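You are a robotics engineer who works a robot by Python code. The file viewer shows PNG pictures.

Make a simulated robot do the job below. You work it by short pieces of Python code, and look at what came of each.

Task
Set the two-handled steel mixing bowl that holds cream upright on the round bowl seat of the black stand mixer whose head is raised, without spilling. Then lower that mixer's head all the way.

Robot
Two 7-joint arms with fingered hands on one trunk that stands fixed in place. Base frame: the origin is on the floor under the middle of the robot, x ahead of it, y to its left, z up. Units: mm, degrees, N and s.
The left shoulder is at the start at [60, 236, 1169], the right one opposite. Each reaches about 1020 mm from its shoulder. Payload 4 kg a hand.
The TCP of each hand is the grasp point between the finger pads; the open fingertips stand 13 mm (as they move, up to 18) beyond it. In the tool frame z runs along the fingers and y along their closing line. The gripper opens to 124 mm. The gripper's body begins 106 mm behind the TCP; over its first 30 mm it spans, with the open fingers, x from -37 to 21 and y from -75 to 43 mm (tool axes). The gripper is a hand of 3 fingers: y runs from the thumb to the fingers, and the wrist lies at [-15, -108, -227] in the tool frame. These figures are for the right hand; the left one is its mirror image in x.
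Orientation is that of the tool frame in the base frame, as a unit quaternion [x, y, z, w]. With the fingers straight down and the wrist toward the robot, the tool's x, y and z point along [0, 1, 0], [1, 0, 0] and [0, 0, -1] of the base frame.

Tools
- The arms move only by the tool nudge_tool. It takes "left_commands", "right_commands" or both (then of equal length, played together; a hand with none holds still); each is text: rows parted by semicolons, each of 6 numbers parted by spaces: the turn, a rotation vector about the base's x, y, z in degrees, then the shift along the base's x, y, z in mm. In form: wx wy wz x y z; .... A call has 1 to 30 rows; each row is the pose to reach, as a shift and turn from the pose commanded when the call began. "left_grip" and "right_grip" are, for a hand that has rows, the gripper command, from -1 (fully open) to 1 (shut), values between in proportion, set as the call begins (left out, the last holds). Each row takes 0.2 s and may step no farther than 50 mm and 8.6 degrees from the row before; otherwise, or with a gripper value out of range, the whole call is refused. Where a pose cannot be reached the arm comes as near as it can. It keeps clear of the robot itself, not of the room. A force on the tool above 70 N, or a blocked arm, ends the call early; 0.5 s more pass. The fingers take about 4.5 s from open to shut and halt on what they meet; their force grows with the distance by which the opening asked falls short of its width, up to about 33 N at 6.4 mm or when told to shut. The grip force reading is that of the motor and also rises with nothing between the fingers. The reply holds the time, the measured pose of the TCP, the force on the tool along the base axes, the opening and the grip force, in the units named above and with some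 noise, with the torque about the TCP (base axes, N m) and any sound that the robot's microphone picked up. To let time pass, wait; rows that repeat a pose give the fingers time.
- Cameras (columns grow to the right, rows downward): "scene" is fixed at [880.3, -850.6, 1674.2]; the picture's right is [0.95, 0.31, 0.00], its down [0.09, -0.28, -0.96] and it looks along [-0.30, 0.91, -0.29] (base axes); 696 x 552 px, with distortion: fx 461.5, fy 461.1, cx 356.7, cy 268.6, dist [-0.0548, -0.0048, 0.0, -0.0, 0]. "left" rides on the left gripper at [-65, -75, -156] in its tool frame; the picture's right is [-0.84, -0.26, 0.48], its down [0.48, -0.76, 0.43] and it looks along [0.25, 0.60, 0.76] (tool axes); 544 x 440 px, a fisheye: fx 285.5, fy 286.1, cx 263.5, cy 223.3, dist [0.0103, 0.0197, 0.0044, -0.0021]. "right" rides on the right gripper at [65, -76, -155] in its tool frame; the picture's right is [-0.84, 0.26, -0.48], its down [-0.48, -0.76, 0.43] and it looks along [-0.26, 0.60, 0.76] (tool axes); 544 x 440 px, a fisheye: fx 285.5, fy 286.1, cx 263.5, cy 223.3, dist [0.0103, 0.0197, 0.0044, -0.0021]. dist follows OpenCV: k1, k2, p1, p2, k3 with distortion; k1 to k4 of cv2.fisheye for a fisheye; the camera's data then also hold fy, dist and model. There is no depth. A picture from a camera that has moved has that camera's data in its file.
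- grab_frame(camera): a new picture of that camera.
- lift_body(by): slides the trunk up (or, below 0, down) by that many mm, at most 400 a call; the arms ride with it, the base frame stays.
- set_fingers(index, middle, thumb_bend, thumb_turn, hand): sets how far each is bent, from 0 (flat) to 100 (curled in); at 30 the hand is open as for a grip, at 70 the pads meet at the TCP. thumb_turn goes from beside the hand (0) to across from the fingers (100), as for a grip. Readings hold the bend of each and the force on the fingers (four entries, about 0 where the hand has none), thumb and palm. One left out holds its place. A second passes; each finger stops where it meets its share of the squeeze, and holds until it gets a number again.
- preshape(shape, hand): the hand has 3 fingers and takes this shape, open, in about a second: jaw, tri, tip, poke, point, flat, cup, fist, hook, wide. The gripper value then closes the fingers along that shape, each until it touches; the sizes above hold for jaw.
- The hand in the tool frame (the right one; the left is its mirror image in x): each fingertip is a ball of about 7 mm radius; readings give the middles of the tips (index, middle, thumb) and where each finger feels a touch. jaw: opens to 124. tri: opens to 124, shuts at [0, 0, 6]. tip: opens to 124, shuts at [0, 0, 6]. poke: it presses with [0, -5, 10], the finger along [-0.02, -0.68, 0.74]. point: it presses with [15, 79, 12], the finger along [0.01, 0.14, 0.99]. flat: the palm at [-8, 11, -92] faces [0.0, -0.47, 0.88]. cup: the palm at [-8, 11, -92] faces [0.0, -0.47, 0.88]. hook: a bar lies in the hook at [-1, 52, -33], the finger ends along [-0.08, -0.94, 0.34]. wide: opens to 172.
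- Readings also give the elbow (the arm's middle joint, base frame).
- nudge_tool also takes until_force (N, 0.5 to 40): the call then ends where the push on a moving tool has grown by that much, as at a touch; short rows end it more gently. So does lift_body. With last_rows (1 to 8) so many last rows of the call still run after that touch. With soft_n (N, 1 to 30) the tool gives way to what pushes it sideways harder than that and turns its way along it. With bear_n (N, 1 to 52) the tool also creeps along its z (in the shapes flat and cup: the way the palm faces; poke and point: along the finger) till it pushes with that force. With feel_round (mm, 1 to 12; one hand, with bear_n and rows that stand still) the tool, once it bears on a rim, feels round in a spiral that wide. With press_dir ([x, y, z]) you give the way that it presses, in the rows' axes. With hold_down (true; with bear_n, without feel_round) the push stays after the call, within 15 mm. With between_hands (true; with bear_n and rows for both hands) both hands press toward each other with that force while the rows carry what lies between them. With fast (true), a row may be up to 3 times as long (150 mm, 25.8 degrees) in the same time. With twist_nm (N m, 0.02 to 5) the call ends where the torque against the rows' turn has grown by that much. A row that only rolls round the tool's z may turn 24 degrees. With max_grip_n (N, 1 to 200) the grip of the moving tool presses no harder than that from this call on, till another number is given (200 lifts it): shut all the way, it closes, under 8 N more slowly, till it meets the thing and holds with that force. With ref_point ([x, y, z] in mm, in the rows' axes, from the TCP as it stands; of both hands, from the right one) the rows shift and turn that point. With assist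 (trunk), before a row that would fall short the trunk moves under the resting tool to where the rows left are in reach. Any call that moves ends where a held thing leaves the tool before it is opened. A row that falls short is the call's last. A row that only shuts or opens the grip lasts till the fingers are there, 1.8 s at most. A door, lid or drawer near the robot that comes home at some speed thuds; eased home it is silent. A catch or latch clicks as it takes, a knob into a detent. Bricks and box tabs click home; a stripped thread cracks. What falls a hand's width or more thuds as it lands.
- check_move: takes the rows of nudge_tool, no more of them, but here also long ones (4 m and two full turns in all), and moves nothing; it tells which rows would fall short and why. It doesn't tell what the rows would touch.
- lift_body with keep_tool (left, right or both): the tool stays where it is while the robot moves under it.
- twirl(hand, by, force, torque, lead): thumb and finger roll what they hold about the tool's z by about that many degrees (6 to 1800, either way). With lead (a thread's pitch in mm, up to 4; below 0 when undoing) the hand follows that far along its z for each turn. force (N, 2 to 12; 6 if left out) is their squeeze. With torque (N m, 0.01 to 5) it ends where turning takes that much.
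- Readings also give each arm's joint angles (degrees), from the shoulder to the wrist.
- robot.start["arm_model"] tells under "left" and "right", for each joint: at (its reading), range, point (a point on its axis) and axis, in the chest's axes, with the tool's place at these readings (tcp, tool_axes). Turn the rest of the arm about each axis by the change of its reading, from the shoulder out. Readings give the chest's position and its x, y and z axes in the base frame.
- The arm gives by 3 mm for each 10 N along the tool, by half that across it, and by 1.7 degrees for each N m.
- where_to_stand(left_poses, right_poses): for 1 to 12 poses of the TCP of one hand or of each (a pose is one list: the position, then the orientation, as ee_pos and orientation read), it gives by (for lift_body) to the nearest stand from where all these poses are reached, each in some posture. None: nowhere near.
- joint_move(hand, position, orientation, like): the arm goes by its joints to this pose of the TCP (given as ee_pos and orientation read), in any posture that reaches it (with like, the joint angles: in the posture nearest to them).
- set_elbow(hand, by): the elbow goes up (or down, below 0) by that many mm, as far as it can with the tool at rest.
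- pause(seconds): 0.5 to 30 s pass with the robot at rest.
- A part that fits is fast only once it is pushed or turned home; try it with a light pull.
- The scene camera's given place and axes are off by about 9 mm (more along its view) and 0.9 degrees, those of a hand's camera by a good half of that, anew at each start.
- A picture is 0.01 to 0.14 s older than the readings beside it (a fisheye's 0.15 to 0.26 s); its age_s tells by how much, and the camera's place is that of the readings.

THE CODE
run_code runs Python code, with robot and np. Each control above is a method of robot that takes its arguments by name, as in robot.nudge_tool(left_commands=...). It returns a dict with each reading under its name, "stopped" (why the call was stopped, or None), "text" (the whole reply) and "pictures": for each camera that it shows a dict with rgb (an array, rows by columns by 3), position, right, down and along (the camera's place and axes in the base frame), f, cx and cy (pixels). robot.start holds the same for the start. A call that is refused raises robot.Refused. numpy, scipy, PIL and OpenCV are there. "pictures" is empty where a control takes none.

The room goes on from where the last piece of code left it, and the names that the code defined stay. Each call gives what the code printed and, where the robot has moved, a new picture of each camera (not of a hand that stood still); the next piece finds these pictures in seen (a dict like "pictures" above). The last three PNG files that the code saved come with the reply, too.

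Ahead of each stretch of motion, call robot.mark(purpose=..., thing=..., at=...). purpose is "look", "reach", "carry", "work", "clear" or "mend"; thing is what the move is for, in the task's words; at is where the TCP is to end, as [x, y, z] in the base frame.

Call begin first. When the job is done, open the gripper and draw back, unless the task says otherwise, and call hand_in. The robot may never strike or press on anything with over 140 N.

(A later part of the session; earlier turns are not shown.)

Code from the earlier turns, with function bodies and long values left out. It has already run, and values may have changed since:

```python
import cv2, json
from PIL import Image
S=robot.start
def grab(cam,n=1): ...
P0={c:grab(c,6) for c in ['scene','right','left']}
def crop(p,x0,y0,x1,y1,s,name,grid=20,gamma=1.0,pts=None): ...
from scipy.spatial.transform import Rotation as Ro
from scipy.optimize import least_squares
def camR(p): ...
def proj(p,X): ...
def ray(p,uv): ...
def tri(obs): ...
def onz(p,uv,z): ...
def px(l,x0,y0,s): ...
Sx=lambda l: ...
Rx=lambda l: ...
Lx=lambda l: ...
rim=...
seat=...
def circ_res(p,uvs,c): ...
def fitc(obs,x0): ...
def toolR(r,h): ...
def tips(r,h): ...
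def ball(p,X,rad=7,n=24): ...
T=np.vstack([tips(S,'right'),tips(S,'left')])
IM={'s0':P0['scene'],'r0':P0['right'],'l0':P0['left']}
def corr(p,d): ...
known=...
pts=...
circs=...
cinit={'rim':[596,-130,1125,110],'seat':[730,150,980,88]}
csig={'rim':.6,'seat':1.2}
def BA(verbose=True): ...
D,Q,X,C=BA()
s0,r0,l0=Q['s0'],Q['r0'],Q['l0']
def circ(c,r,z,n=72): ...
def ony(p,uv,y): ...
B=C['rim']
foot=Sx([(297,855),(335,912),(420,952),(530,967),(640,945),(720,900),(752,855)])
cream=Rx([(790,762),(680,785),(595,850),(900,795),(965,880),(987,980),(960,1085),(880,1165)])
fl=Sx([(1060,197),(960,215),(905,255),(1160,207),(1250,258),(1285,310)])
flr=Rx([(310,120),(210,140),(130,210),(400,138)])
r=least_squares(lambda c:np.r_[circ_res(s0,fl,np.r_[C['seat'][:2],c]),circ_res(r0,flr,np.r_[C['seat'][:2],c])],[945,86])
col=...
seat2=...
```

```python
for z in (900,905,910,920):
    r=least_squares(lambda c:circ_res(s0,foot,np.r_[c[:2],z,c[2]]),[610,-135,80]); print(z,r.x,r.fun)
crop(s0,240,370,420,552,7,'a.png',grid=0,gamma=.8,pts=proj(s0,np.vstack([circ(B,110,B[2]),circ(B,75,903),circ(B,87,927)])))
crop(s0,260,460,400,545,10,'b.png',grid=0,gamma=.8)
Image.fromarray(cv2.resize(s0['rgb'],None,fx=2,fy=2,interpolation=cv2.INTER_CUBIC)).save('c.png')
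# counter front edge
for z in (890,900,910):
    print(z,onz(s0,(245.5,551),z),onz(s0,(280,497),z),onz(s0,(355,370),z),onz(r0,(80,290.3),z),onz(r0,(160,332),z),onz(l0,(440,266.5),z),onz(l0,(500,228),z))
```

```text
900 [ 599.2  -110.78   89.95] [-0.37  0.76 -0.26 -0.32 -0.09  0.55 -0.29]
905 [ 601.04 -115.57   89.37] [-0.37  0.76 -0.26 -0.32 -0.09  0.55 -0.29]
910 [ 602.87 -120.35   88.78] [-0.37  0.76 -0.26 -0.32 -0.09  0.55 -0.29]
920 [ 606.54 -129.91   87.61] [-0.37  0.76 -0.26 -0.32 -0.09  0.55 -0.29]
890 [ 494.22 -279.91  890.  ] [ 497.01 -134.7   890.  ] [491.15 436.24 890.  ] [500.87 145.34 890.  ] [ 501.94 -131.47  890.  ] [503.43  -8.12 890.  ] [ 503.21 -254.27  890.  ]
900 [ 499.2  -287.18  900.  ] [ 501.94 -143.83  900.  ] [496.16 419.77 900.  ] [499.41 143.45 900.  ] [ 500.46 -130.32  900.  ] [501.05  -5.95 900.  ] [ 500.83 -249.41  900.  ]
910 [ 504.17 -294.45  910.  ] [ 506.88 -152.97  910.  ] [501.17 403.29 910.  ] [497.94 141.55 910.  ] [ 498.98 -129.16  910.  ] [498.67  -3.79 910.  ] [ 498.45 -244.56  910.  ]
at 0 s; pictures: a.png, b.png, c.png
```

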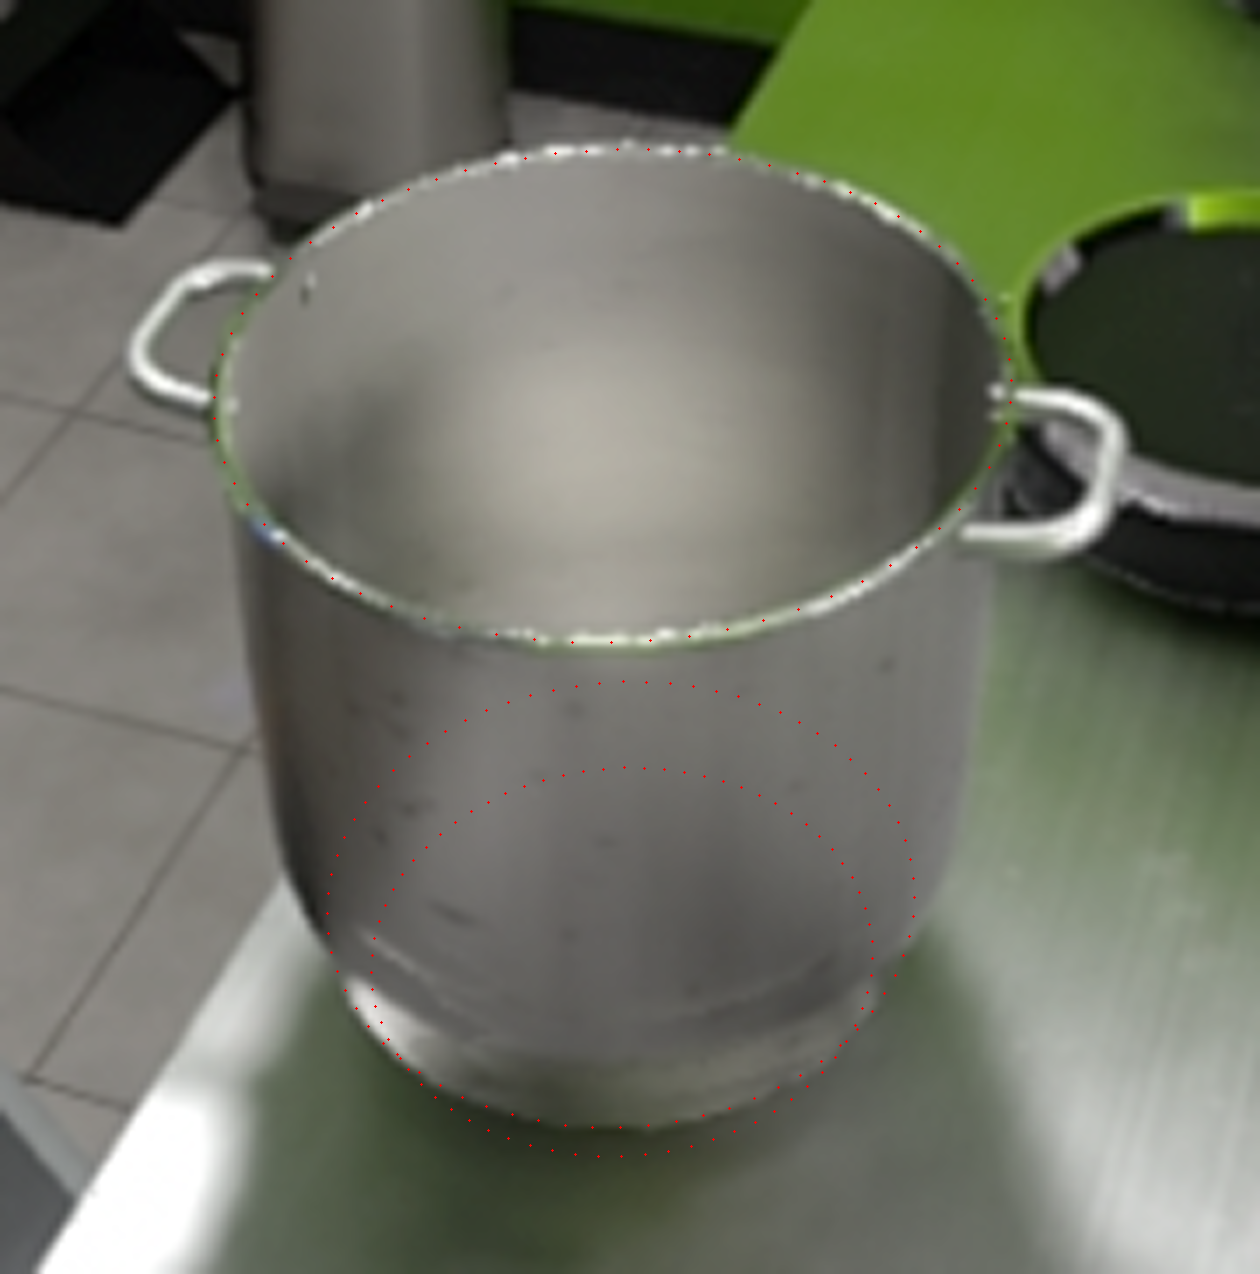

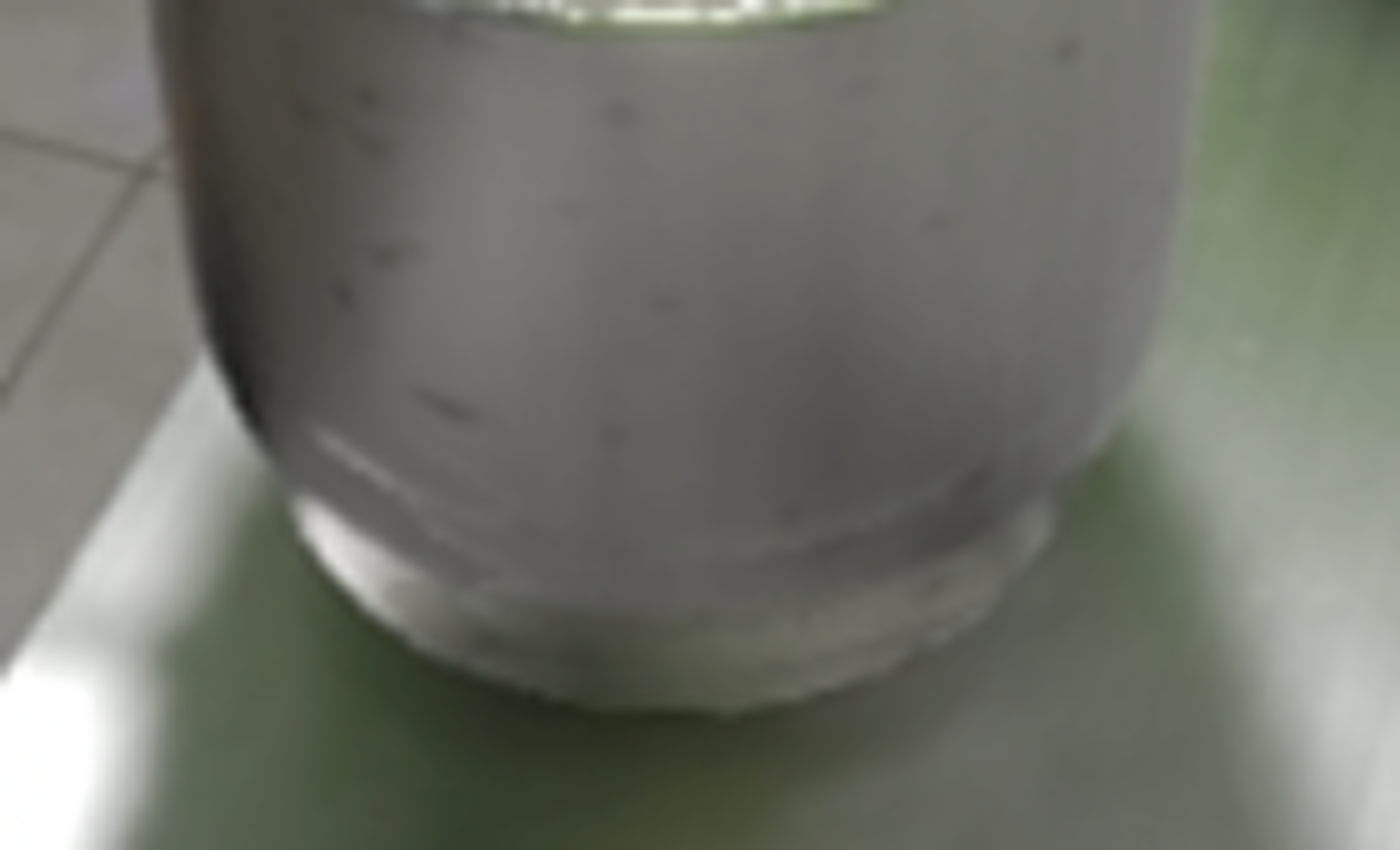

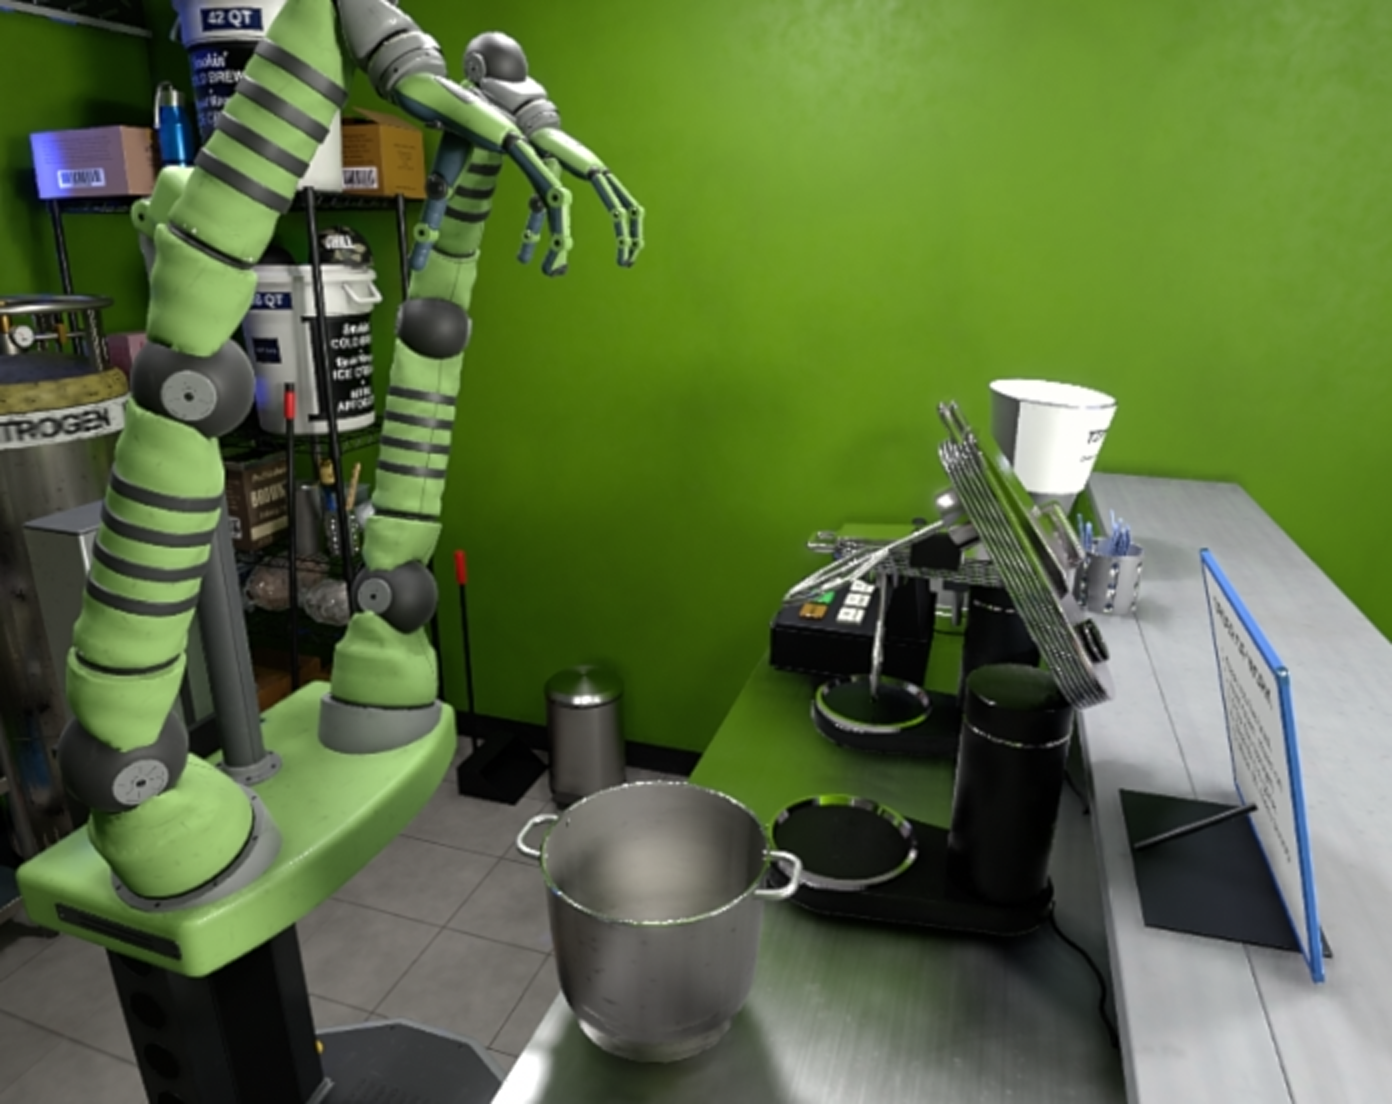

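```python
from scipy.spatial.transform import Slerp
from scipy.interpolate import CubicSpline, PchipInterpolator
# hand outline in tool frame from scene picture
for nm,uv in [('mcp top',(258,63)),('pip out',(285,96)),('dip out',(285,121)),('back',(230,42)),('back2',(212,36)),('wrist top',(217,19)),('thumb j',(218,93)),('thumb j2',(211,116)),('wristlow',(190,48))]:
    print(nm,toolR(S,'right').T@(ony(s0,uv,-88)-np.array(S['right_ee_pos'])))
def frame(y,z):
    z=np.array(z,float);z/=np.linalg.norm(z);y=np.array(y,float);y-=z*(y@z);y/=np.linalg.norm(y);return np.c_[np.cross(y,z),y,z]
def gpose(h,c,th,zrim,rho=20,depth=18,rad=108):
    a=np.radians(th);er=np.array([np.cos(a),np.sin(a),0]);t=np.array([np.sin(a),-np.cos(a),0])*(1 if h=='left' else -1)
    r=np.radians(rho);R=frame(-er,np.array([0,0,-1])*np.cos(r)+t*np.sin(r))
    return np.r_[c[:2],zrim-depth]+rad*er,R
def pose(r,h): return np.array(r[h+'_ee_pos'],float),toolR(r,h)
def rows(p0,poses):
    return '; '.join(' '.join('%.2f'%v for v in np.r_[np.degrees(Ro.from_matrix(R@p0[1].T).as_rotvec()),p-p0[0]]) for p,R in poses)
def steps(p0,poses):
    L=[p0]+list(poses)
    return max(np.linalg.norm(b[0]-a[0]) for a,b in zip(L,L[1:])),max(np.degrees(Ro.from_matrix(b[1]@a[1].T).magnitude()) for a,b in zip(L,L[1:]))
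def ease(n,k=.7):
    u=np.arange(1,n+1)/n; return (1-k)*u+k*(3*u**2-2*u**3)
def bez(Pts,s):
    Pts=[np.array(p,float) for p in Pts]
    while len(Pts)>1: Pts=[a*(1-s)+b*s for a,b in zip(Pts,Pts[1:])]
    return Pts[0]
def slerp(R0,R1,s): return Ro.from_rotvec(Ro.from_matrix(R1@R0.T).as_rotvec()*s).as_matrix()@R0
def show(r,hs=('left','right')):
    print('t',r['time_s'],'stopped',r['stopped'])
    for l in r['text'].split('\n'):
        if not l.startswith(('left_','right_','chest axes','time_s')) or l.startswith(tuple(h+'_' for h in hs)): print(l)
TH0={'left':135,'right':-45}
G={h:gpose(h,B,TH0[h],B[2]) for h in TH0}
path={}
for h in TH0:
    p0=pose(S,h); pre=G[h][0]+[0,0,75]
    path[h]=[(bez([p0[0],pre+[0,0,420],pre+[0,0,150],pre],s),slerp(p0[1],G[h][1],min(1,s*1.05))) for s in ease(24)]
    print(h,G[h][0],steps(p0,path[h]))
c=robot.check_move(left_commands=rows(pose(S,'left'),path['left']),right_commands=rows(pose(S,'right'),path['right']));print(c)
```

```text
mcp top [  -2.6    39.5  -110.65]
pip out [ -2.6   88.25 -56.44]
dip out [ -2.6   86.89 -15.43]
back [  -2.6   -12.76 -146.45]
back2 [  -2.6   -47.88 -157.95]
wrist top [  -2.6   -35.95 -184.5 ]
thumb j [ -2.6  -42.81 -63.35]
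thumb j2 [ -2.6  -60.63 -23.94]
wristlow [  -2.6   -94.73 -140.72]
left [ 533.54  -58.7  1093.45] (np.float64(37.43292043187918), np.float64(2.8907663488607214))
right [ 686.28 -211.43 1093.45] (np.float64(34.042092258778084), np.float64(8.001540674561236))
{'stopped': None, 'text': 'every row is in reach\nleft fingertips at the last pose, as now bent (base frame): [[577.0, -112.0, 1162.0], [589.0, -100.0, 1168.0], [484.0, -9.0, 1168.0]]\nright fingertips at the last pose, as now bent (base frame): [[632.0, -169.0, 1162.0], [643.0, -157.0, 1168.0], [734.0, -262.0, 1168.0]]', 'every row is in reach': '', 'left fingertips at the last pose, as now bent (base frame)': [[577.0, -112.0, 1162.0], [589.0, -100.0, 1168.0], [484.0, -9.0, 1168.0]], 'right fingertips at the last pose, as now bent (base frame)': [[632.0, -169.0, 1162.0], [643.0, -157.0, 1168.0], [734.0, -262.0, 1168.0]], 'pictures': {}}
at 0 s; pictures: scene
```

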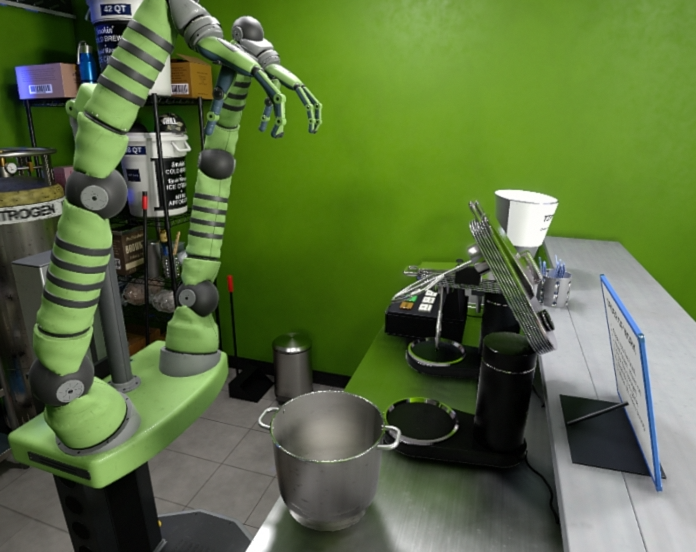

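```python
AM=S['arm_model']
def fk(h,q,chest=(1,.5,1169.1)):
    m=AM[h];R=np.eye(3);t=np.zeros(3);Ps=[]
    for i in range(7):
        p=np.array(m['point'][i]);Ps.append(R@p+t+chest)
        Ri=Ro.from_rotvec(np.array(m['axis'][i])*np.radians(q[i]-m['at'][i])).as_matrix()
        t=t+R@(p-Ri@p);R=R@Ri
    return R@np.array(m['tcp'])+t+chest,R@np.array(m['tool_axes']).T,np.array(Ps)
def ik(h,ps,q0,chest=(1,.5,1169.1)):
    rg=np.array(AM[h]['range']);mid=rg.mean(1)
    def f(q):
        p,R,_=fk(h,q,chest);return np.r_[p-ps[0],4*np.degrees(Ro.from_matrix(R@ps[1].T).as_rotvec()),.05*(q-q0),.008*(q-mid)]
    s=least_squares(f,np.clip(q0,rg[:,0]+.1,rg[:,1]-.1),bounds=(rg[:,0],rg[:,1]));return s.x,np.linalg.norm(s.fun[:6])
def seg(a,b,r,n=8): return [np.r_[np.array(a)*(1-s)+np.array(b)*s,r] for s in np.linspace(0,1,n)]
def handsph(h,ps,w):
    m=1 if h=='right' else -1; k=w/124; L=[]
    for x in (12,-14):
        L+=seg([m*x*.7,7+62*k,5],[m*x*.8,23+54*k,-12],8,3)+seg([m*x*.8,23+54*k,-12],[m*x,38+40*k,-50],10,4)+seg([m*x,38+40*k,-50],[m*x,30,-102],11,5)+seg([m*x,30,-102],[m*x,-45,-142],18,5)
    L+=seg([0,-8-61*k,5],[0,-25-36*k,-22],9,3)+seg([0,-25-36*k,-22],[0,-35-8*k,-63],12,4)+seg([0,-35-8*k,-63],[0,-20,-120],18,4)
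    L+=seg([-15*m,-66,-171],[-15*m,-108,-227],48,4)+[np.array([65*m,-76,-155,25])]
    L=np.array(L);L[:,:3]=ps[0]+L[:,:3]@ps[1].T;return L
def armsph(h,q,chest=(1,.5,1169.1)):
    _,_,Ps=fk(h,q,chest);return np.array(seg(Ps[1],Ps[3],65)+seg(Ps[3],Ps[5],55,12))
ch=['beatJ','beatR1','beatR2','beatR3','beatL3','beatL2','beatL1','beatJ','beatTop']
OB={'beater':np.array(sum([seg(X[a],X[b],4) for a,b in zip(ch,ch[1:])],[])),
    'head':np.array(seg([870,148,1440],[1000,148,1240],58,10)+seg([833,112,1506],[833,184,1506],8)),
    'col':np.array(seg([942,147,950],[942,147,1180],60)),
    'mix2':np.array(seg([680,533,1220],[940,533,1220],62,10)+seg([625,495,1235],[625,570,1235],10)+seg([795,470,1250],[845,470,1250],25))}
def dist(A,Bb): return (np.linalg.norm(A[:,None,:3]-Bb[None,:,:3],axis=2)-A[:,None,3]-Bb[None,:,3]).min()
def sim(paths,q,w,every=1,chest=(1,.5,1169.1)):
    q={h:np.array(q[h],float) for h in paths};n=len(list(paths.values())[0])
    for i in range(n):
        sp={}
        for h in paths:
            q[h],e=ik(h,paths[h][i],q[h],chest);sp[h]=np.vstack([handsph(h,paths[h][i],w),armsph(h,q[h],chest)])
            if i%every==0 or i==n-1: print(i,h[0],paths[h][i][0].round(),q[h].round(),'e%.0f'%e,'elb',fk(h,q[h],chest)[2][3].round(),{k:int(dist(sp[h],o)) for k,o in OB.items()}, int(dist(sp['left'],sp['right'])) if len(sp)==2 else '')
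    return q
q=sim(path,{h:S[h+'_joint angles'] for h in TH0},70,4)
ST=C['seat']
def carry(b0,b1,rot,n):
    out=[]
    for s in ease(n,.85):
        c=bez([b0,b0+[0,0,130],b0+[-10,120,90],[b0[0]-20,b1[1],b1[2]+5],b1+[-90,0,5],b1],s)
        u=np.clip((s-.12)/.85,0,1);out.append((c,rot*(3*u*u-2*u**3)))
    return out
cr=carry(B[:3],np.r_[ST[:2],B[2]+58+18],-58,28)
cp={h:[G[h]]+[gpose(h,c,TH0[h]+a,c[2]) for c,a in cr] for h in TH0}
q2=sim(cp,q,5,3)
c=robot.check_move(**{h+'_commands':rows(pose(S,h),path[h][2::3]+cp[h][::2]) for h in TH0});print(c['text'])
```

```text
0 l [ 366.  242. 1650.] [  3.   1.  53.  48. -44. 111.  19.] e0 elb [  93.  343. 1553.] {'beater': 444, 'head': 426, 'col': 645, 'mix2': 505} 
0 r [ 445.  -91. 1650.] [-59.  26. -21.  23. -30. 110.  17.] e0 elb [ 177. -195. 1549.] {'beater': 439, 'head': 398, 'col': 622, 'mix2': 701} 170
4 l [ 422.  142. 1615.] [-10.  10.  52.  54. -51. 105.  27.] e0 elb [ 145.  324. 1550.] {'beater': 382, 'head': 359, 'col': 574, 'mix2': 502} 
4 r [ 526. -132. 1615.] [-46.  20. -15.  35. -19.  95.  -1.] e0 elb [ 188. -250. 1547.] {'beater': 389, 'head': 342, 'col': 561, 'mix2': 688} 142
8 l [ 482.   35. 1532.] [-16.  17.  48.  67. -52.  91.  31.] e0 elb [ 184.  301. 1544.] {'beater': 290, 'head': 293, 'col': 487, 'mix2': 484} 
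8 r [ 611. -174. 1532.] [-25.  19.  -7.  48.   1.  80. -36.] e0 elb [ 210. -301. 1534.] {'beater': 321, 'head': 294, 'col': 478, 'mix2': 651} 138
12 l [ 518.  -31. 1411.] [-16.  19.  43.  84. -54.  72.  32.] e0 elb [ 204.  295. 1537.] {'beater': 220, 'head': 290, 'col': 414, 'mix2': 472} 
12 r [ 664. -200. 1411.] [ -6.  23.   3.  56.  17.  80. -77.] e0 elb [ 252. -335. 1505.] {'beater': 264, 'head': 284, 'col': 397, 'mix2': 620} 90
16 l [ 531.  -55. 1288.] [-16.  21.  37. 100. -59.  54.  34.] e0 elb [ 219.  291. 1532.] {'beater': 205, 'head': 320, 'col': 374, 'mix2': 462} 
16 r [ 683. -210. 1288.] [   5.   32.   10.   60.   18.   87. -111.] e0 elb [ 302. -356. 1463.] {'beater': 250, 'head': 311, 'col': 355, 'mix2': 607} 70
20 l [ 533.  -59. 1200.] [-18.  24.  31. 110. -68.  43.  37.] e0 elb [ 234.  282. 1526.] {'beater': 229, 'head': 356, 'col': 367, 'mix2': 453} 
20 r [ 686. -211. 1200.] [   8.   40.   15.   60.   11.   93. -133.] e0 elb [ 341. -362. 1424.] {'beater': 268, 'head': 361, 'col': 354, 'mix2': 618} 71
23 l [ 534.  -59. 1168.] [-21.  25.  26. 113. -73.  39.  41.] e0 elb [ 239.  273. 1525.] {'beater': 235, 'head': 362, 'col': 367, 'mix2': 452} 
23 r [ 686. -211. 1168.] [  10.   41.   17.   62.    9.   91. -136.] e0 elb [ 347. -368. 1414.] {'beater': 277, 'head': 373, 'col': 356, 'mix2': 623} 72
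0 l [ 534.  -59. 1093.] [-22.  30.  22. 118. -89.  35.  57.] e0 elb [ 269.  254. 1510.] {'beater': 229, 'head': 385, 'col': 373, 'mix2': 434} 
0 r [ 686. -211. 1093.] [  13.   44.   17.   69.    8.   83. -140.] e0 elb [ 357. -379. 1396.] {'beater': 308, 'head': 392, 'col': 360, 'mix2': 643} 114
3 l [ 533.  -57. 1119.] [-23.  28.  22. 117. -82.  35.  51.] e0 elb [ 254.  260. 1518.] {'beater': 228, 'head': 375, 'col': 373, 'mix2': 444} 
3 r [ 686. -209. 1119.] [  13.   43.   19.   67.    7.   85. -138.] e0 elb [ 353. -378. 1401.] {'beater': 299, 'head': 384, 'col': 358, 'mix2': 637} 114
6 l [ 532.  -40. 1154.] [-22.  23.  22. 116. -74.  35.  42.] e0 elb [ 229.  278. 1529.] {'beater': 223, 'head': 359, 'col': 366, 'mix2': 452} 
6 r [ 685. -192. 1154.] [  11.   42.   20.   65.    7.   87. -135.] e0 elb [ 349. -370. 1410.] {'beater': 275, 'head': 361, 'col': 345, 'mix2': 617} 114
9 l [ 535.   10. 1178.] [-15.  16.  23. 118. -63.  30.  25.] e0 elb [ 194.  314. 1538.] {'beater': 183, 'head': 332, 'col': 344, 'mix2': 435} 
9 r [ 677. -153. 1178.] [   9.   39.   22.   68.    8.   83. -128.] e0 elb [ 338. -361. 1428.] {'beater': 230, 'head': 326, 'col': 320, 'mix2': 577} 114
12 l [ 553.   90. 1184.] [  6.  10.  32. 119. -34.  23. -21.] e0 elb [ 164.  359. 1535.] {'beater': 121, 'head': 293, 'col': 309, 'mix2': 356} 
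12 r [ 662.  -97. 1184.] [   6.   35.   23.   79.   10.   68. -117.] e0 elb [ 315. -351. 1454.] {'beater': 174, 'head': 292, 'col': 291, 'mix2': 521} 114
15 l [ 589.  172. 1181.] [ 35.  14.  49. 112.  -5.  31. -73.] e0 elb [ 176.  409. 1510.] {'beater': 67, 'head': 255, 'col': 270, 'mix2': 248} 
15 r [ 647.  -36. 1181.] [  -0.   31.   21.   89.    9.   50. -101.] e0 elb [ 294. -332. 1479.] {'beater': 122, 'head': 262, 'col': 265, 'mix2': 461} 114
18 l [ 642.  227. 1176.] [ 40.  26.  51.  96.  -5.  48. -92.] e0 elb [ 228.  450. 1462.] {'beater': 30, 'head': 218, 'col': 228, 'mix2': 166} 
18 r [ 646.   11. 1176.] [-10.  30.  16.  93.   5.  37. -82.] e0 elb [ 286. -299. 1493.] {'beater': 77, 'head': 238, 'col': 240, 'mix2': 410} 114
21 l [ 698.  250. 1173.] [  34.   37.   48.   78.   -8.   63. -100.] e0 elb [ 290.  454. 1413.] {'beater': 14, 'head': 181, 'col': 183, 'mix2': 123} 
21 r [ 665.   37. 1173.] [-18.  33.   9.  90.  -0.  31. -67.] e0 elb [ 292. -266. 1493.] {'beater': 40, 'head': 211, 'col': 210, 'mix2': 378} 114
24 l [ 744.  255. 1171.] [  28.   45.   45.   63.  -11.   72. -103.] e0 elb [ 337.  433. 1379.] {'beater': 15, 'head': 153, 'col': 143, 'mix2': 108} 
24 r [ 697.   45. 1171.] [-20.  37.   7.  84.  -3.  32. -62.] e0 elb [ 310. -248. 1480.] {'beater': 15, 'head': 182, 'col': 176, 'mix2': 362} 114
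27 l [ 771.  256. 1170.] [  23.   49.   43.   54.  -11.   76. -104.] e0 elb [ 363.  413. 1360.] {'beater': 26, 'head': 139, 'col': 119, 'mix2': 98} 
27 r [ 722.   45. 1170.] [-19.  40.   8.  79.  -4.  34. -62.] e0 elb [ 328. -242. 1465.] {'beater': 14, 'head': 162, 'col': 152, 'mix2': 356} 114
28 l [ 775.  256. 1169.] [  23.   49.   42.   52.  -11.   77. -104.] e0 elb [ 366.  409. 1358.] {'beater': 28, 'head': 136, 'col': 116, 'mix2': 96} 
28 r [ 726.   45. 1169.] [-18.  40.   9.  78.  -4.  35. -62.] e0 elb [ 331. -241. 1463.] {'beater': 15, 'head': 159, 'col': 148, 'mix2': 355} 114
every row is in reach
left fingertips at the last pose, as now bent (base frame): [[753.0, 190.0, 1163.0], [768.0, 186.0, 1169.0], [790.0, 323.0, 1169.0]]
right fingertips at the last pose, as now bent (base frame): [[734.0, 112.0, 1163.0], [750.0, 108.0, 1169.0], [710.0, -24.0, 1169.0]]
at 0 s; pictures: scene
```

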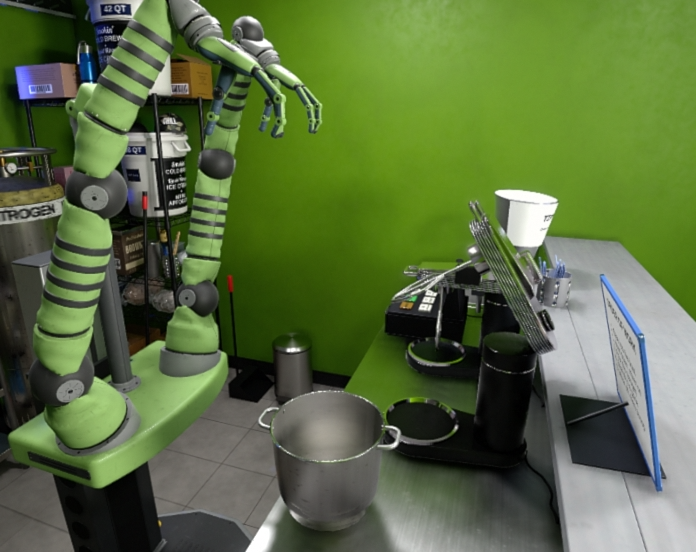

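```python
def gpose(h,c,th,zrim,rho=None,depth=20,rad=108.5,tilt=13):
    if rho is None: rho=RHO[h]
    a=np.radians(th);er=np.array([np.cos(a),np.sin(a),0]);t=np.array([np.sin(a),-np.cos(a),0])*(1 if h=='left' else -1)
    r=np.radians(rho);z=np.array([0,0,-1])*np.cos(r)+t*np.sin(r);k=np.radians(tilt)
    R=frame(-er,z*np.cos(k)-er*np.sin(k))
    return np.r_[c[:2],zrim-depth]+(rad+6*np.sin(k))*er,R
for RHO in ({'left':8,'right':15},):
    G={h:gpose(h,B,TH0[h],B[2]) for h in TH0}
    for h in TH0:
        p0=pose(S,h); pre=G[h][0]+[0,0,70]
        path[h]=[(bez([p0[0],pre+[0,0,420],pre+[0,0,150],pre],s),slerp(p0[1],G[h][1],min(1,s*1.03))) for s in ease(24)]
        print(steps(p0,path[h]))
    q=sim(path,{h:S[h+'_joint angles'] for h in TH0},70,6)
    cr=carry(B[:3],np.r_[ST[:2],B[2]+58+16],-56,28)
    cp={h:[G[h]]+[gpose(h,c,TH0[h]+a,c[2]) for c,a in cr] for h in TH0}
    q2=sim(cp,q,5,3)
    c=robot.check_move(**{h+'_commands':rows(pose(S,h),path[h][2::3]+cp[h][::2]) for h in TH0});print(c['text'])
```

```text
(np.float64(37.66541131256587), np.float64(2.790016752914279))
(np.float64(34.37730255520965), np.float64(7.94579526344203))
0 l [ 366.  242. 1650.] [  3.   1.  53.  48. -43. 110.  19.] e0 elb [  91.  344. 1553.] {'beater': 444, 'head': 426, 'col': 645, 'mix2': 505} 
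0 r [ 445.  -91. 1650.] [-59.  25. -21.  24. -29. 110.  17.] e0 elb [ 175. -197. 1550.] {'beater': 439, 'head': 398, 'col': 621, 'mix2': 701} 171
6 l [ 453.   85. 1576.] [ -9.  10.  51.  64. -46.  92.  30.] e0 elb [ 146.  326. 1549.] {'beater': 334, 'head': 320, 'col': 529, 'mix2': 501} 
6 r [ 572. -155. 1576.] [-33.  18. -11.  43.  -5.  85. -16.] e0 elb [ 195. -286. 1542.] {'beater': 354, 'head': 314, 'col': 519, 'mix2': 671} 161
12 l [ 517.  -30. 1404.] [ -9.  13.  44.  92. -47.  57.  34.] e0 elb [ 170.  324. 1543.] {'beater': 219, 'head': 288, 'col': 414, 'mix2': 487} 
12 r [ 665. -202. 1404.] [ -2.  27.   4.  52.  25.  85. -75.] e0 elb [ 274. -342. 1489.] {'beater': 266, 'head': 287, 'col': 395, 'mix2': 623} 109
18 l [ 532.  -57. 1231.] [-10.  16.  32. 115. -63.  26.  41.] e0 elb [ 194.  320. 1536.] {'beater': 211, 'head': 328, 'col': 368, 'mix2': 451} 
18 r [ 687. -212. 1231.] [   9.   46.   15.   46.   20.  104. -117.] e0 elb [ 369. -357. 1391.] {'beater': 263, 'head': 337, 'col': 352, 'mix2': 614} 95
23 l [ 532.  -57. 1161.] [-16.  19.  22. 122. -88.  15.  60.] e0 elb [ 212.  306. 1532.] {'beater': 202, 'head': 348, 'col': 367, 'mix2': 427} 
23 r [ 688. -213. 1161.] [  10.   54.   18.   43.   12.  110. -131.] e0 elb [ 399. -351. 1347.] {'beater': 283, 'head': 372, 'col': 359, 'mix2': 627} 100
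0 l [ 532.  -57. 1091.] [  -3.   28.   34.  126. -120.   23.   86.] e0 elb [ 273.  321. 1497.] {'beater': 199, 'head': 372, 'col': 373, 'mix2': 382} 
0 r [ 688. -213. 1091.] [  13.   55.   18.   50.   10.  103. -136.] e0 elb [ 402. -363. 1332.] {'beater': 317, 'head': 393, 'col': 361, 'mix2': 647} 143
3 l [ 532.  -55. 1117.] [  -4.   25.   34.  125. -111.   21.   79.] e0 elb [ 253.  322. 1508.] {'beater': 197, 'head': 362, 'col': 372, 'mix2': 396} 
3 r [ 687. -211. 1117.] [  12.   54.   20.   48.   10.  105. -134.] e0 elb [ 400. -362. 1338.] {'beater': 307, 'head': 385, 'col': 359, 'mix2': 642} 143
6 l [ 531.  -38. 1152.] [ -4.  19.  32. 124. -94.  17.  63.] e0 elb [ 218.  330. 1524.] {'beater': 192, 'head': 347, 'col': 365, 'mix2': 408} 
6 r [ 686. -194. 1152.] [  11.   53.   22.   46.   10.  106. -130.] e0 elb [ 398. -352. 1348.] {'beater': 279, 'head': 360, 'col': 346, 'mix2': 623} 143
9 l [ 534.   11. 1175.] [ 14.  14.  45. 124. -62.  12.  25.] e0 elb [ 188.  369. 1524.] {'beater': 165, 'head': 318, 'col': 344, 'mix2': 377} 
9 r [ 679. -154. 1175.] [   9.   50.   23.   52.   12.  100. -124.] e0 elb [ 384. -349. 1373.] {'beater': 235, 'head': 325, 'col': 320, 'mix2': 583} 143
12 l [ 551.   91. 1181.] [ 54.  28.  82. 120. -44.  24. -15.] e0 elb [ 205.  481. 1450.] {'beater': 108, 'head': 280, 'col': 309, 'mix2': 283} 
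12 r [ 663.  -98. 1181.] [   9.   43.   25.   67.   15.   83. -117.] e0 elb [ 355. -354. 1411.] {'beater': 180, 'head': 289, 'col': 291, 'mix2': 528} 143
15 l [ 587.  173. 1177.] [ 60.  46.  89. 107. -37.  46. -44.] e0 elb [ 236.  547. 1348.] {'beater': 59, 'head': 246, 'col': 271, 'mix2': 174} 
15 r [ 649.  -38. 1177.] [   7.   37.   25.   82.   19.   61. -108.] e0 elb [ 326. -351. 1445.] {'beater': 127, 'head': 261, 'col': 265, 'mix2': 470} 143
18 l [ 639.  229. 1172.] [ 53.  55.  86.  87. -32.  67. -66.] e0 elb [ 287.  538. 1298.] {'beater': 33, 'head': 215, 'col': 229, 'mix2': 95} 
18 r [ 649.   10. 1172.] [  2.  34.  25.  90.  20.  43. -97.] e0 elb [ 311. -336. 1463.] {'beater': 89, 'head': 238, 'col': 240, 'mix2': 422} 143
21 l [ 695.  253. 1169.] [ 41.  60.  80.  64. -30.  83. -80.] e0 elb [ 346.  490. 1283.] {'beater': 23, 'head': 181, 'col': 185, 'mix2': 59} 
21 r [ 669.   35. 1169.] [ -2.  35.  22.  90.  18.  34. -88.] e0 elb [ 316. -317. 1465.] {'beater': 56, 'head': 213, 'col': 210, 'mix2': 391} 143
24 l [ 741.  258. 1167.] [ 29.  64.  73.  42. -29.  95. -88.] e0 elb [ 394.  425. 1278.] {'beater': 36, 'head': 150, 'col': 145, 'mix2': 52} 
24 r [ 700.   42. 1167.] [ -5.  38.  21.  85.  15.  33. -82.] e0 elb [ 333. -302. 1454.] {'beater': 37, 'head': 186, 'col': 176, 'mix2': 375} 143
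27 l [ 767.  258. 1166.] [ 17.  68.  66.  20. -29. 104. -95.] e0 elb [ 427.  354. 1272.] {'beater': 43, 'head': 131, 'col': 121, 'mix2': 46} 
27 r [ 726.   43. 1166.] [ -5.  42.  21.  79.  12.  35. -81.] e0 elb [ 349. -295. 1439.] {'beater': 35, 'head': 167, 'col': 152, 'mix2': 370} 143
28 l [ 771.  258. 1165.] [ 14.  69.  64.  12. -29. 107. -97.] e1 elb [ 435.  330. 1269.] {'beater': 44, 'head': 128, 'col': 118, 'mix2': 45} 
28 r [ 729.   43. 1165.] [ -4.  42.  21.  78.  12.  35. -80.] e0 elb [ 352. -294. 1436.] {'beater': 35, 'head': 164, 'col': 149, 'mix2': 369} 143
every row is in reach
left fingertips at the last pose, as now bent (base frame): [[748.0, 193.0, 1176.0], [765.0, 190.0, 1178.0], [786.0, 323.0, 1149.0]]
right fingertips at the last pose, as now bent (base frame): [[731.0, 110.0, 1175.0], [747.0, 107.0, 1179.0], [720.0, -26.0, 1150.0]]
at 0 s; pictures: scene
```

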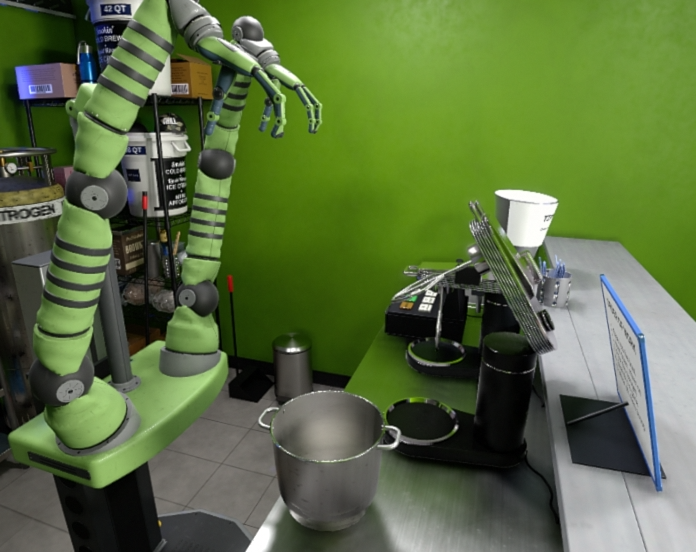

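```python
import itertools,time
def ev(h,th0,rot,rho,tilt):
    g=gpose(h,B,th0,B[2],rho=rho,tilt=tilt);p0=pose(S,h);qq=np.array(S[h+'_joint angles'])
    for s in np.linspace(.125,1,8): qq,e=ik(h,(bez([p0[0],g[0]+[0,0,490],g[0]+[0,0,220],g[0]],s),slerp(p0[1],g[1],s)),qq)
    cr=carry(B[:3],np.r_[ST[:2],B[2]+58+14],rot,16);qs=[qq];cl=[];m2=[]
    for c,a in cr:
        ps=gpose(h,c,th0+a,c[2],rho=rho,tilt=tilt);qq,e=ik(h,ps,qq);qs.append(qq);sp=np.vstack([handsph(h,ps,5),armsph(h,qq)]);cl.append(dist(sp,OB['beater']));m2.append(dist(sp,OB['mix2']))
    qs=np.array(qs);return 'beater %d mix2 %d q4min %d q6 %d..%d maxstep %d'%(min(cl),min(m2),qs[:,3].min(),qs[:,5].min(),qs[:,5].max(),np.abs(np.diff(qs,axis=0)).max())
for th0,rho,tilt in itertools.product((115,125),(20,28),(8,13)):
    print(th0,rho,tilt,'L',ev('left',th0,-52,rho,tilt),'| R',ev('right',th0-180,-52,rho-8,tilt))
```

```text
115 20 8 L beater 18 mix2 52 q4min 11 q6 17..108 maxstep 19 | R beater 19 mix2 356 q4min 73 q6 22..83 maxstep 11
115 20 13 L beater 26 mix2 37 q4min 11 q6 14..111 maxstep 22 | R beater 27 mix2 361 q4min 70 q6 19..87 maxstep 11
115 28 8 L beater 28 mix2 42 q4min 21 q6 15..101 maxstep 22 | R beater 17 mix2 355 q4min 79 q6 15..77 maxstep 11
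115 28 13 L beater 34 mix2 25 q4min 11 q6 11..108 maxstep 28 | R beater 25 mix2 360 q4min 76 q6 11..82 maxstep 12
125 20 8 L beater 24 mix2 55 q4min 37 q6 19..92 maxstep 22 | R beater 24 mix2 362 q4min 61 q6 31..92 maxstep 10
125 20 13 L beater 30 mix2 36 q4min 29 q6 12..98 maxstep 26 | R beater 31 mix2 367 q4min 57 q6 29..97 maxstep 11
125 28 8 L beater 30 mix2 43 q4min 50 q6 12..82 maxstep 31 | R beater 24 mix2 362 q4min 68 q6 23..86 maxstep 11
125 28 13 L beater 38 mix2 31 q4min 45 q6 -88..36 maxstep 23 | R beater 32 mix2 367 q4min 64 q6 21..92 maxstep 12
at 0 s; pictures: none, as the robot has not moved
```

```python
TH0={'left':130,'right':-50};RHO={'left':20,'right':15};TILT=10
G={h:gpose(h,B,TH0[h],B[2],tilt=TILT) for h in TH0}
for h in TH0:
    p0=pose(S,h); pre=G[h][0]+[0,0,65]
    path[h]=[(bez([p0[0],pre+[0,0,420],pre+[0,0,150],pre],s),slerp(p0[1],G[h][1],min(1,s*1.03))) for s in ease(24)]
    print(steps(p0,path[h]))
robot.mark(purpose='reach',thing='two-handled steel mixing bowl that holds cream',at=G['right'][0].round().tolist())
r1=robot.nudge_tool(**{h+'_commands':rows(pose(S,h),path[h]) for h in TH0},left_grip=0.1,right_grip=0.1)
show(r1)
CMD={h:path[h][-1] for h in TH0}
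for h in TH0: print(h,CMD[h][0],pose(r1,h)[0]-CMD[h][0],np.degrees(Ro.from_matrix(pose(r1,h)[1]@CMD[h][1].T).as_rotvec()))
```

```text
(np.float64(37.80099653239003), np.float64(3.2414965838939462))
(np.float64(34.529315114721804), np.float64(7.631359128143068))
t 6.0 stopped None
left_ee_pos: [539.0, -49.3, 1156.5]
left_orientation: [0.927, 0.321, 0.192, 0.021]
left_contact_force: [0.3, 0.4, 0.3]
left_torque: [0.0, 0.01, -0.01]
left_width: 55.0
left_grip_force: 0.0
left_shape: jaw
left_bend: [52.0, 52.0, 53.0, 100.0]
left_finger forces: [0.0, 0.1, 0.1, 0.0, 0.0, 0.1]
left_fingertips: [[-7.9, 35.1, 5.7], [9.2, 35.5, 5.4], [-0.6, -34.8, 7.7]]
left_joint angles: [2.7, 25.0, 47.6, 122.1, -96.4, 32.1, 53.4]
left_elbow: [252.2, 334.7, 1504.7]
right_ee_pos: [679.6, -221.0, 1158.1]
right_orientation: [-0.346, 0.925, 0.127, 0.091]
right_contact_force: [-0.1, -0.2, 0.6]
right_torque: [-0.01, 0.01, 0.03]
right_width: 54.8
right_grip_force: 0.0
right_shape: jaw
right_bend: [52.0, 52.0, 53.0, 100.0]
right_finger forces: [0.1, 0.1, 0.0, 0.0, 0.0, 0.0]
right_fingertips: [[8.3, 34.6, 4.9], [-9.7, 34.5, 4.9], [-0.2, -36.8, 7.3]]
right_joint angles: [6.3, 45.3, 4.9, 55.3, 20.3, 100.9, -134.6]
right_elbow: [371.8, -349.8, 1395.7]
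left joints allow a turn about the tool's z of: [200.0, -140.0]
right joints allow a turn about the tool's z of: [290.0, -30.0]
trunk travel left (down, up): [-532.0, 58.0]
chest position: [3.9, -0.1, 1168.3]
left [ 539.5   -51.15 1156.45] [-0.5   1.85  0.05] [ 0.06  0.01 -0.02]
right [ 680.32 -218.98 1156.45] [-0.72 -2.02  1.65] [ 0.09  0.27 -0.26]
at 6 s; pictures: scene, right, left
```

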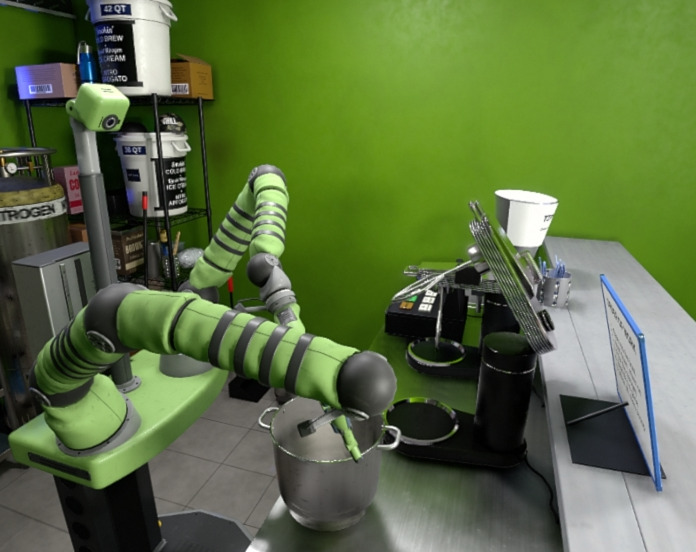

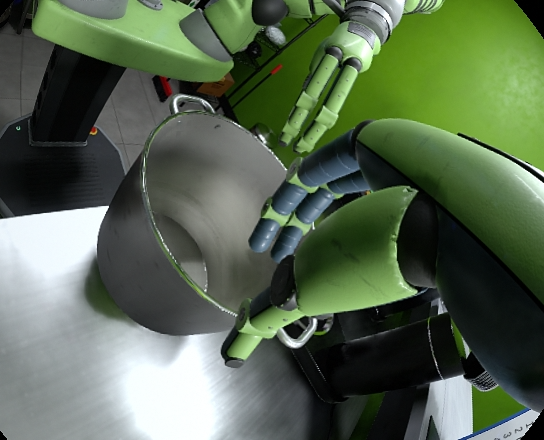

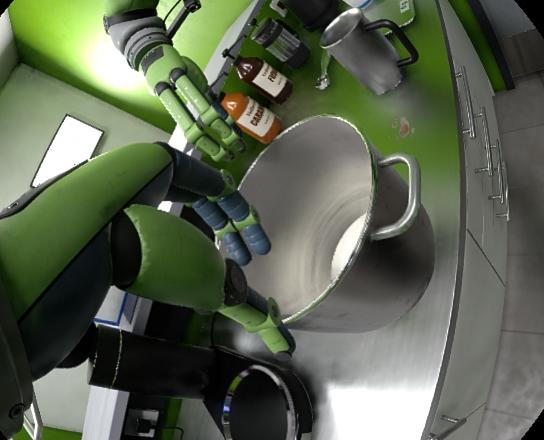

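```python
def shot(cam,n=4):
    p=grab(cam,n);p['cam']=cam;return p
def cc(p): return corr(p,D[p['cam']])
IM['r1']=shot('right');IM['l1']=shot('left')
T1=np.vstack([tips(r1,'right'),tips(r1,'left')])
M=np.vstack([circ(B,B[3],B[2]),circ(ST,ST[3],ST[2]),[X['stain'],X['hNear'],X['hFar']]])
for k,nm,box in [('r1','a.png',(80,60,380,400)),('l1','b.png',(170,90,450,440))]:
    p=cc(IM[k]);crop(p,*box,4,nm,grid=20,pts=np.vstack([proj(p,M)]+[ball(p,t) for t in T1]))
```

```text
at 6 s; pictures: a.png, b.png
```

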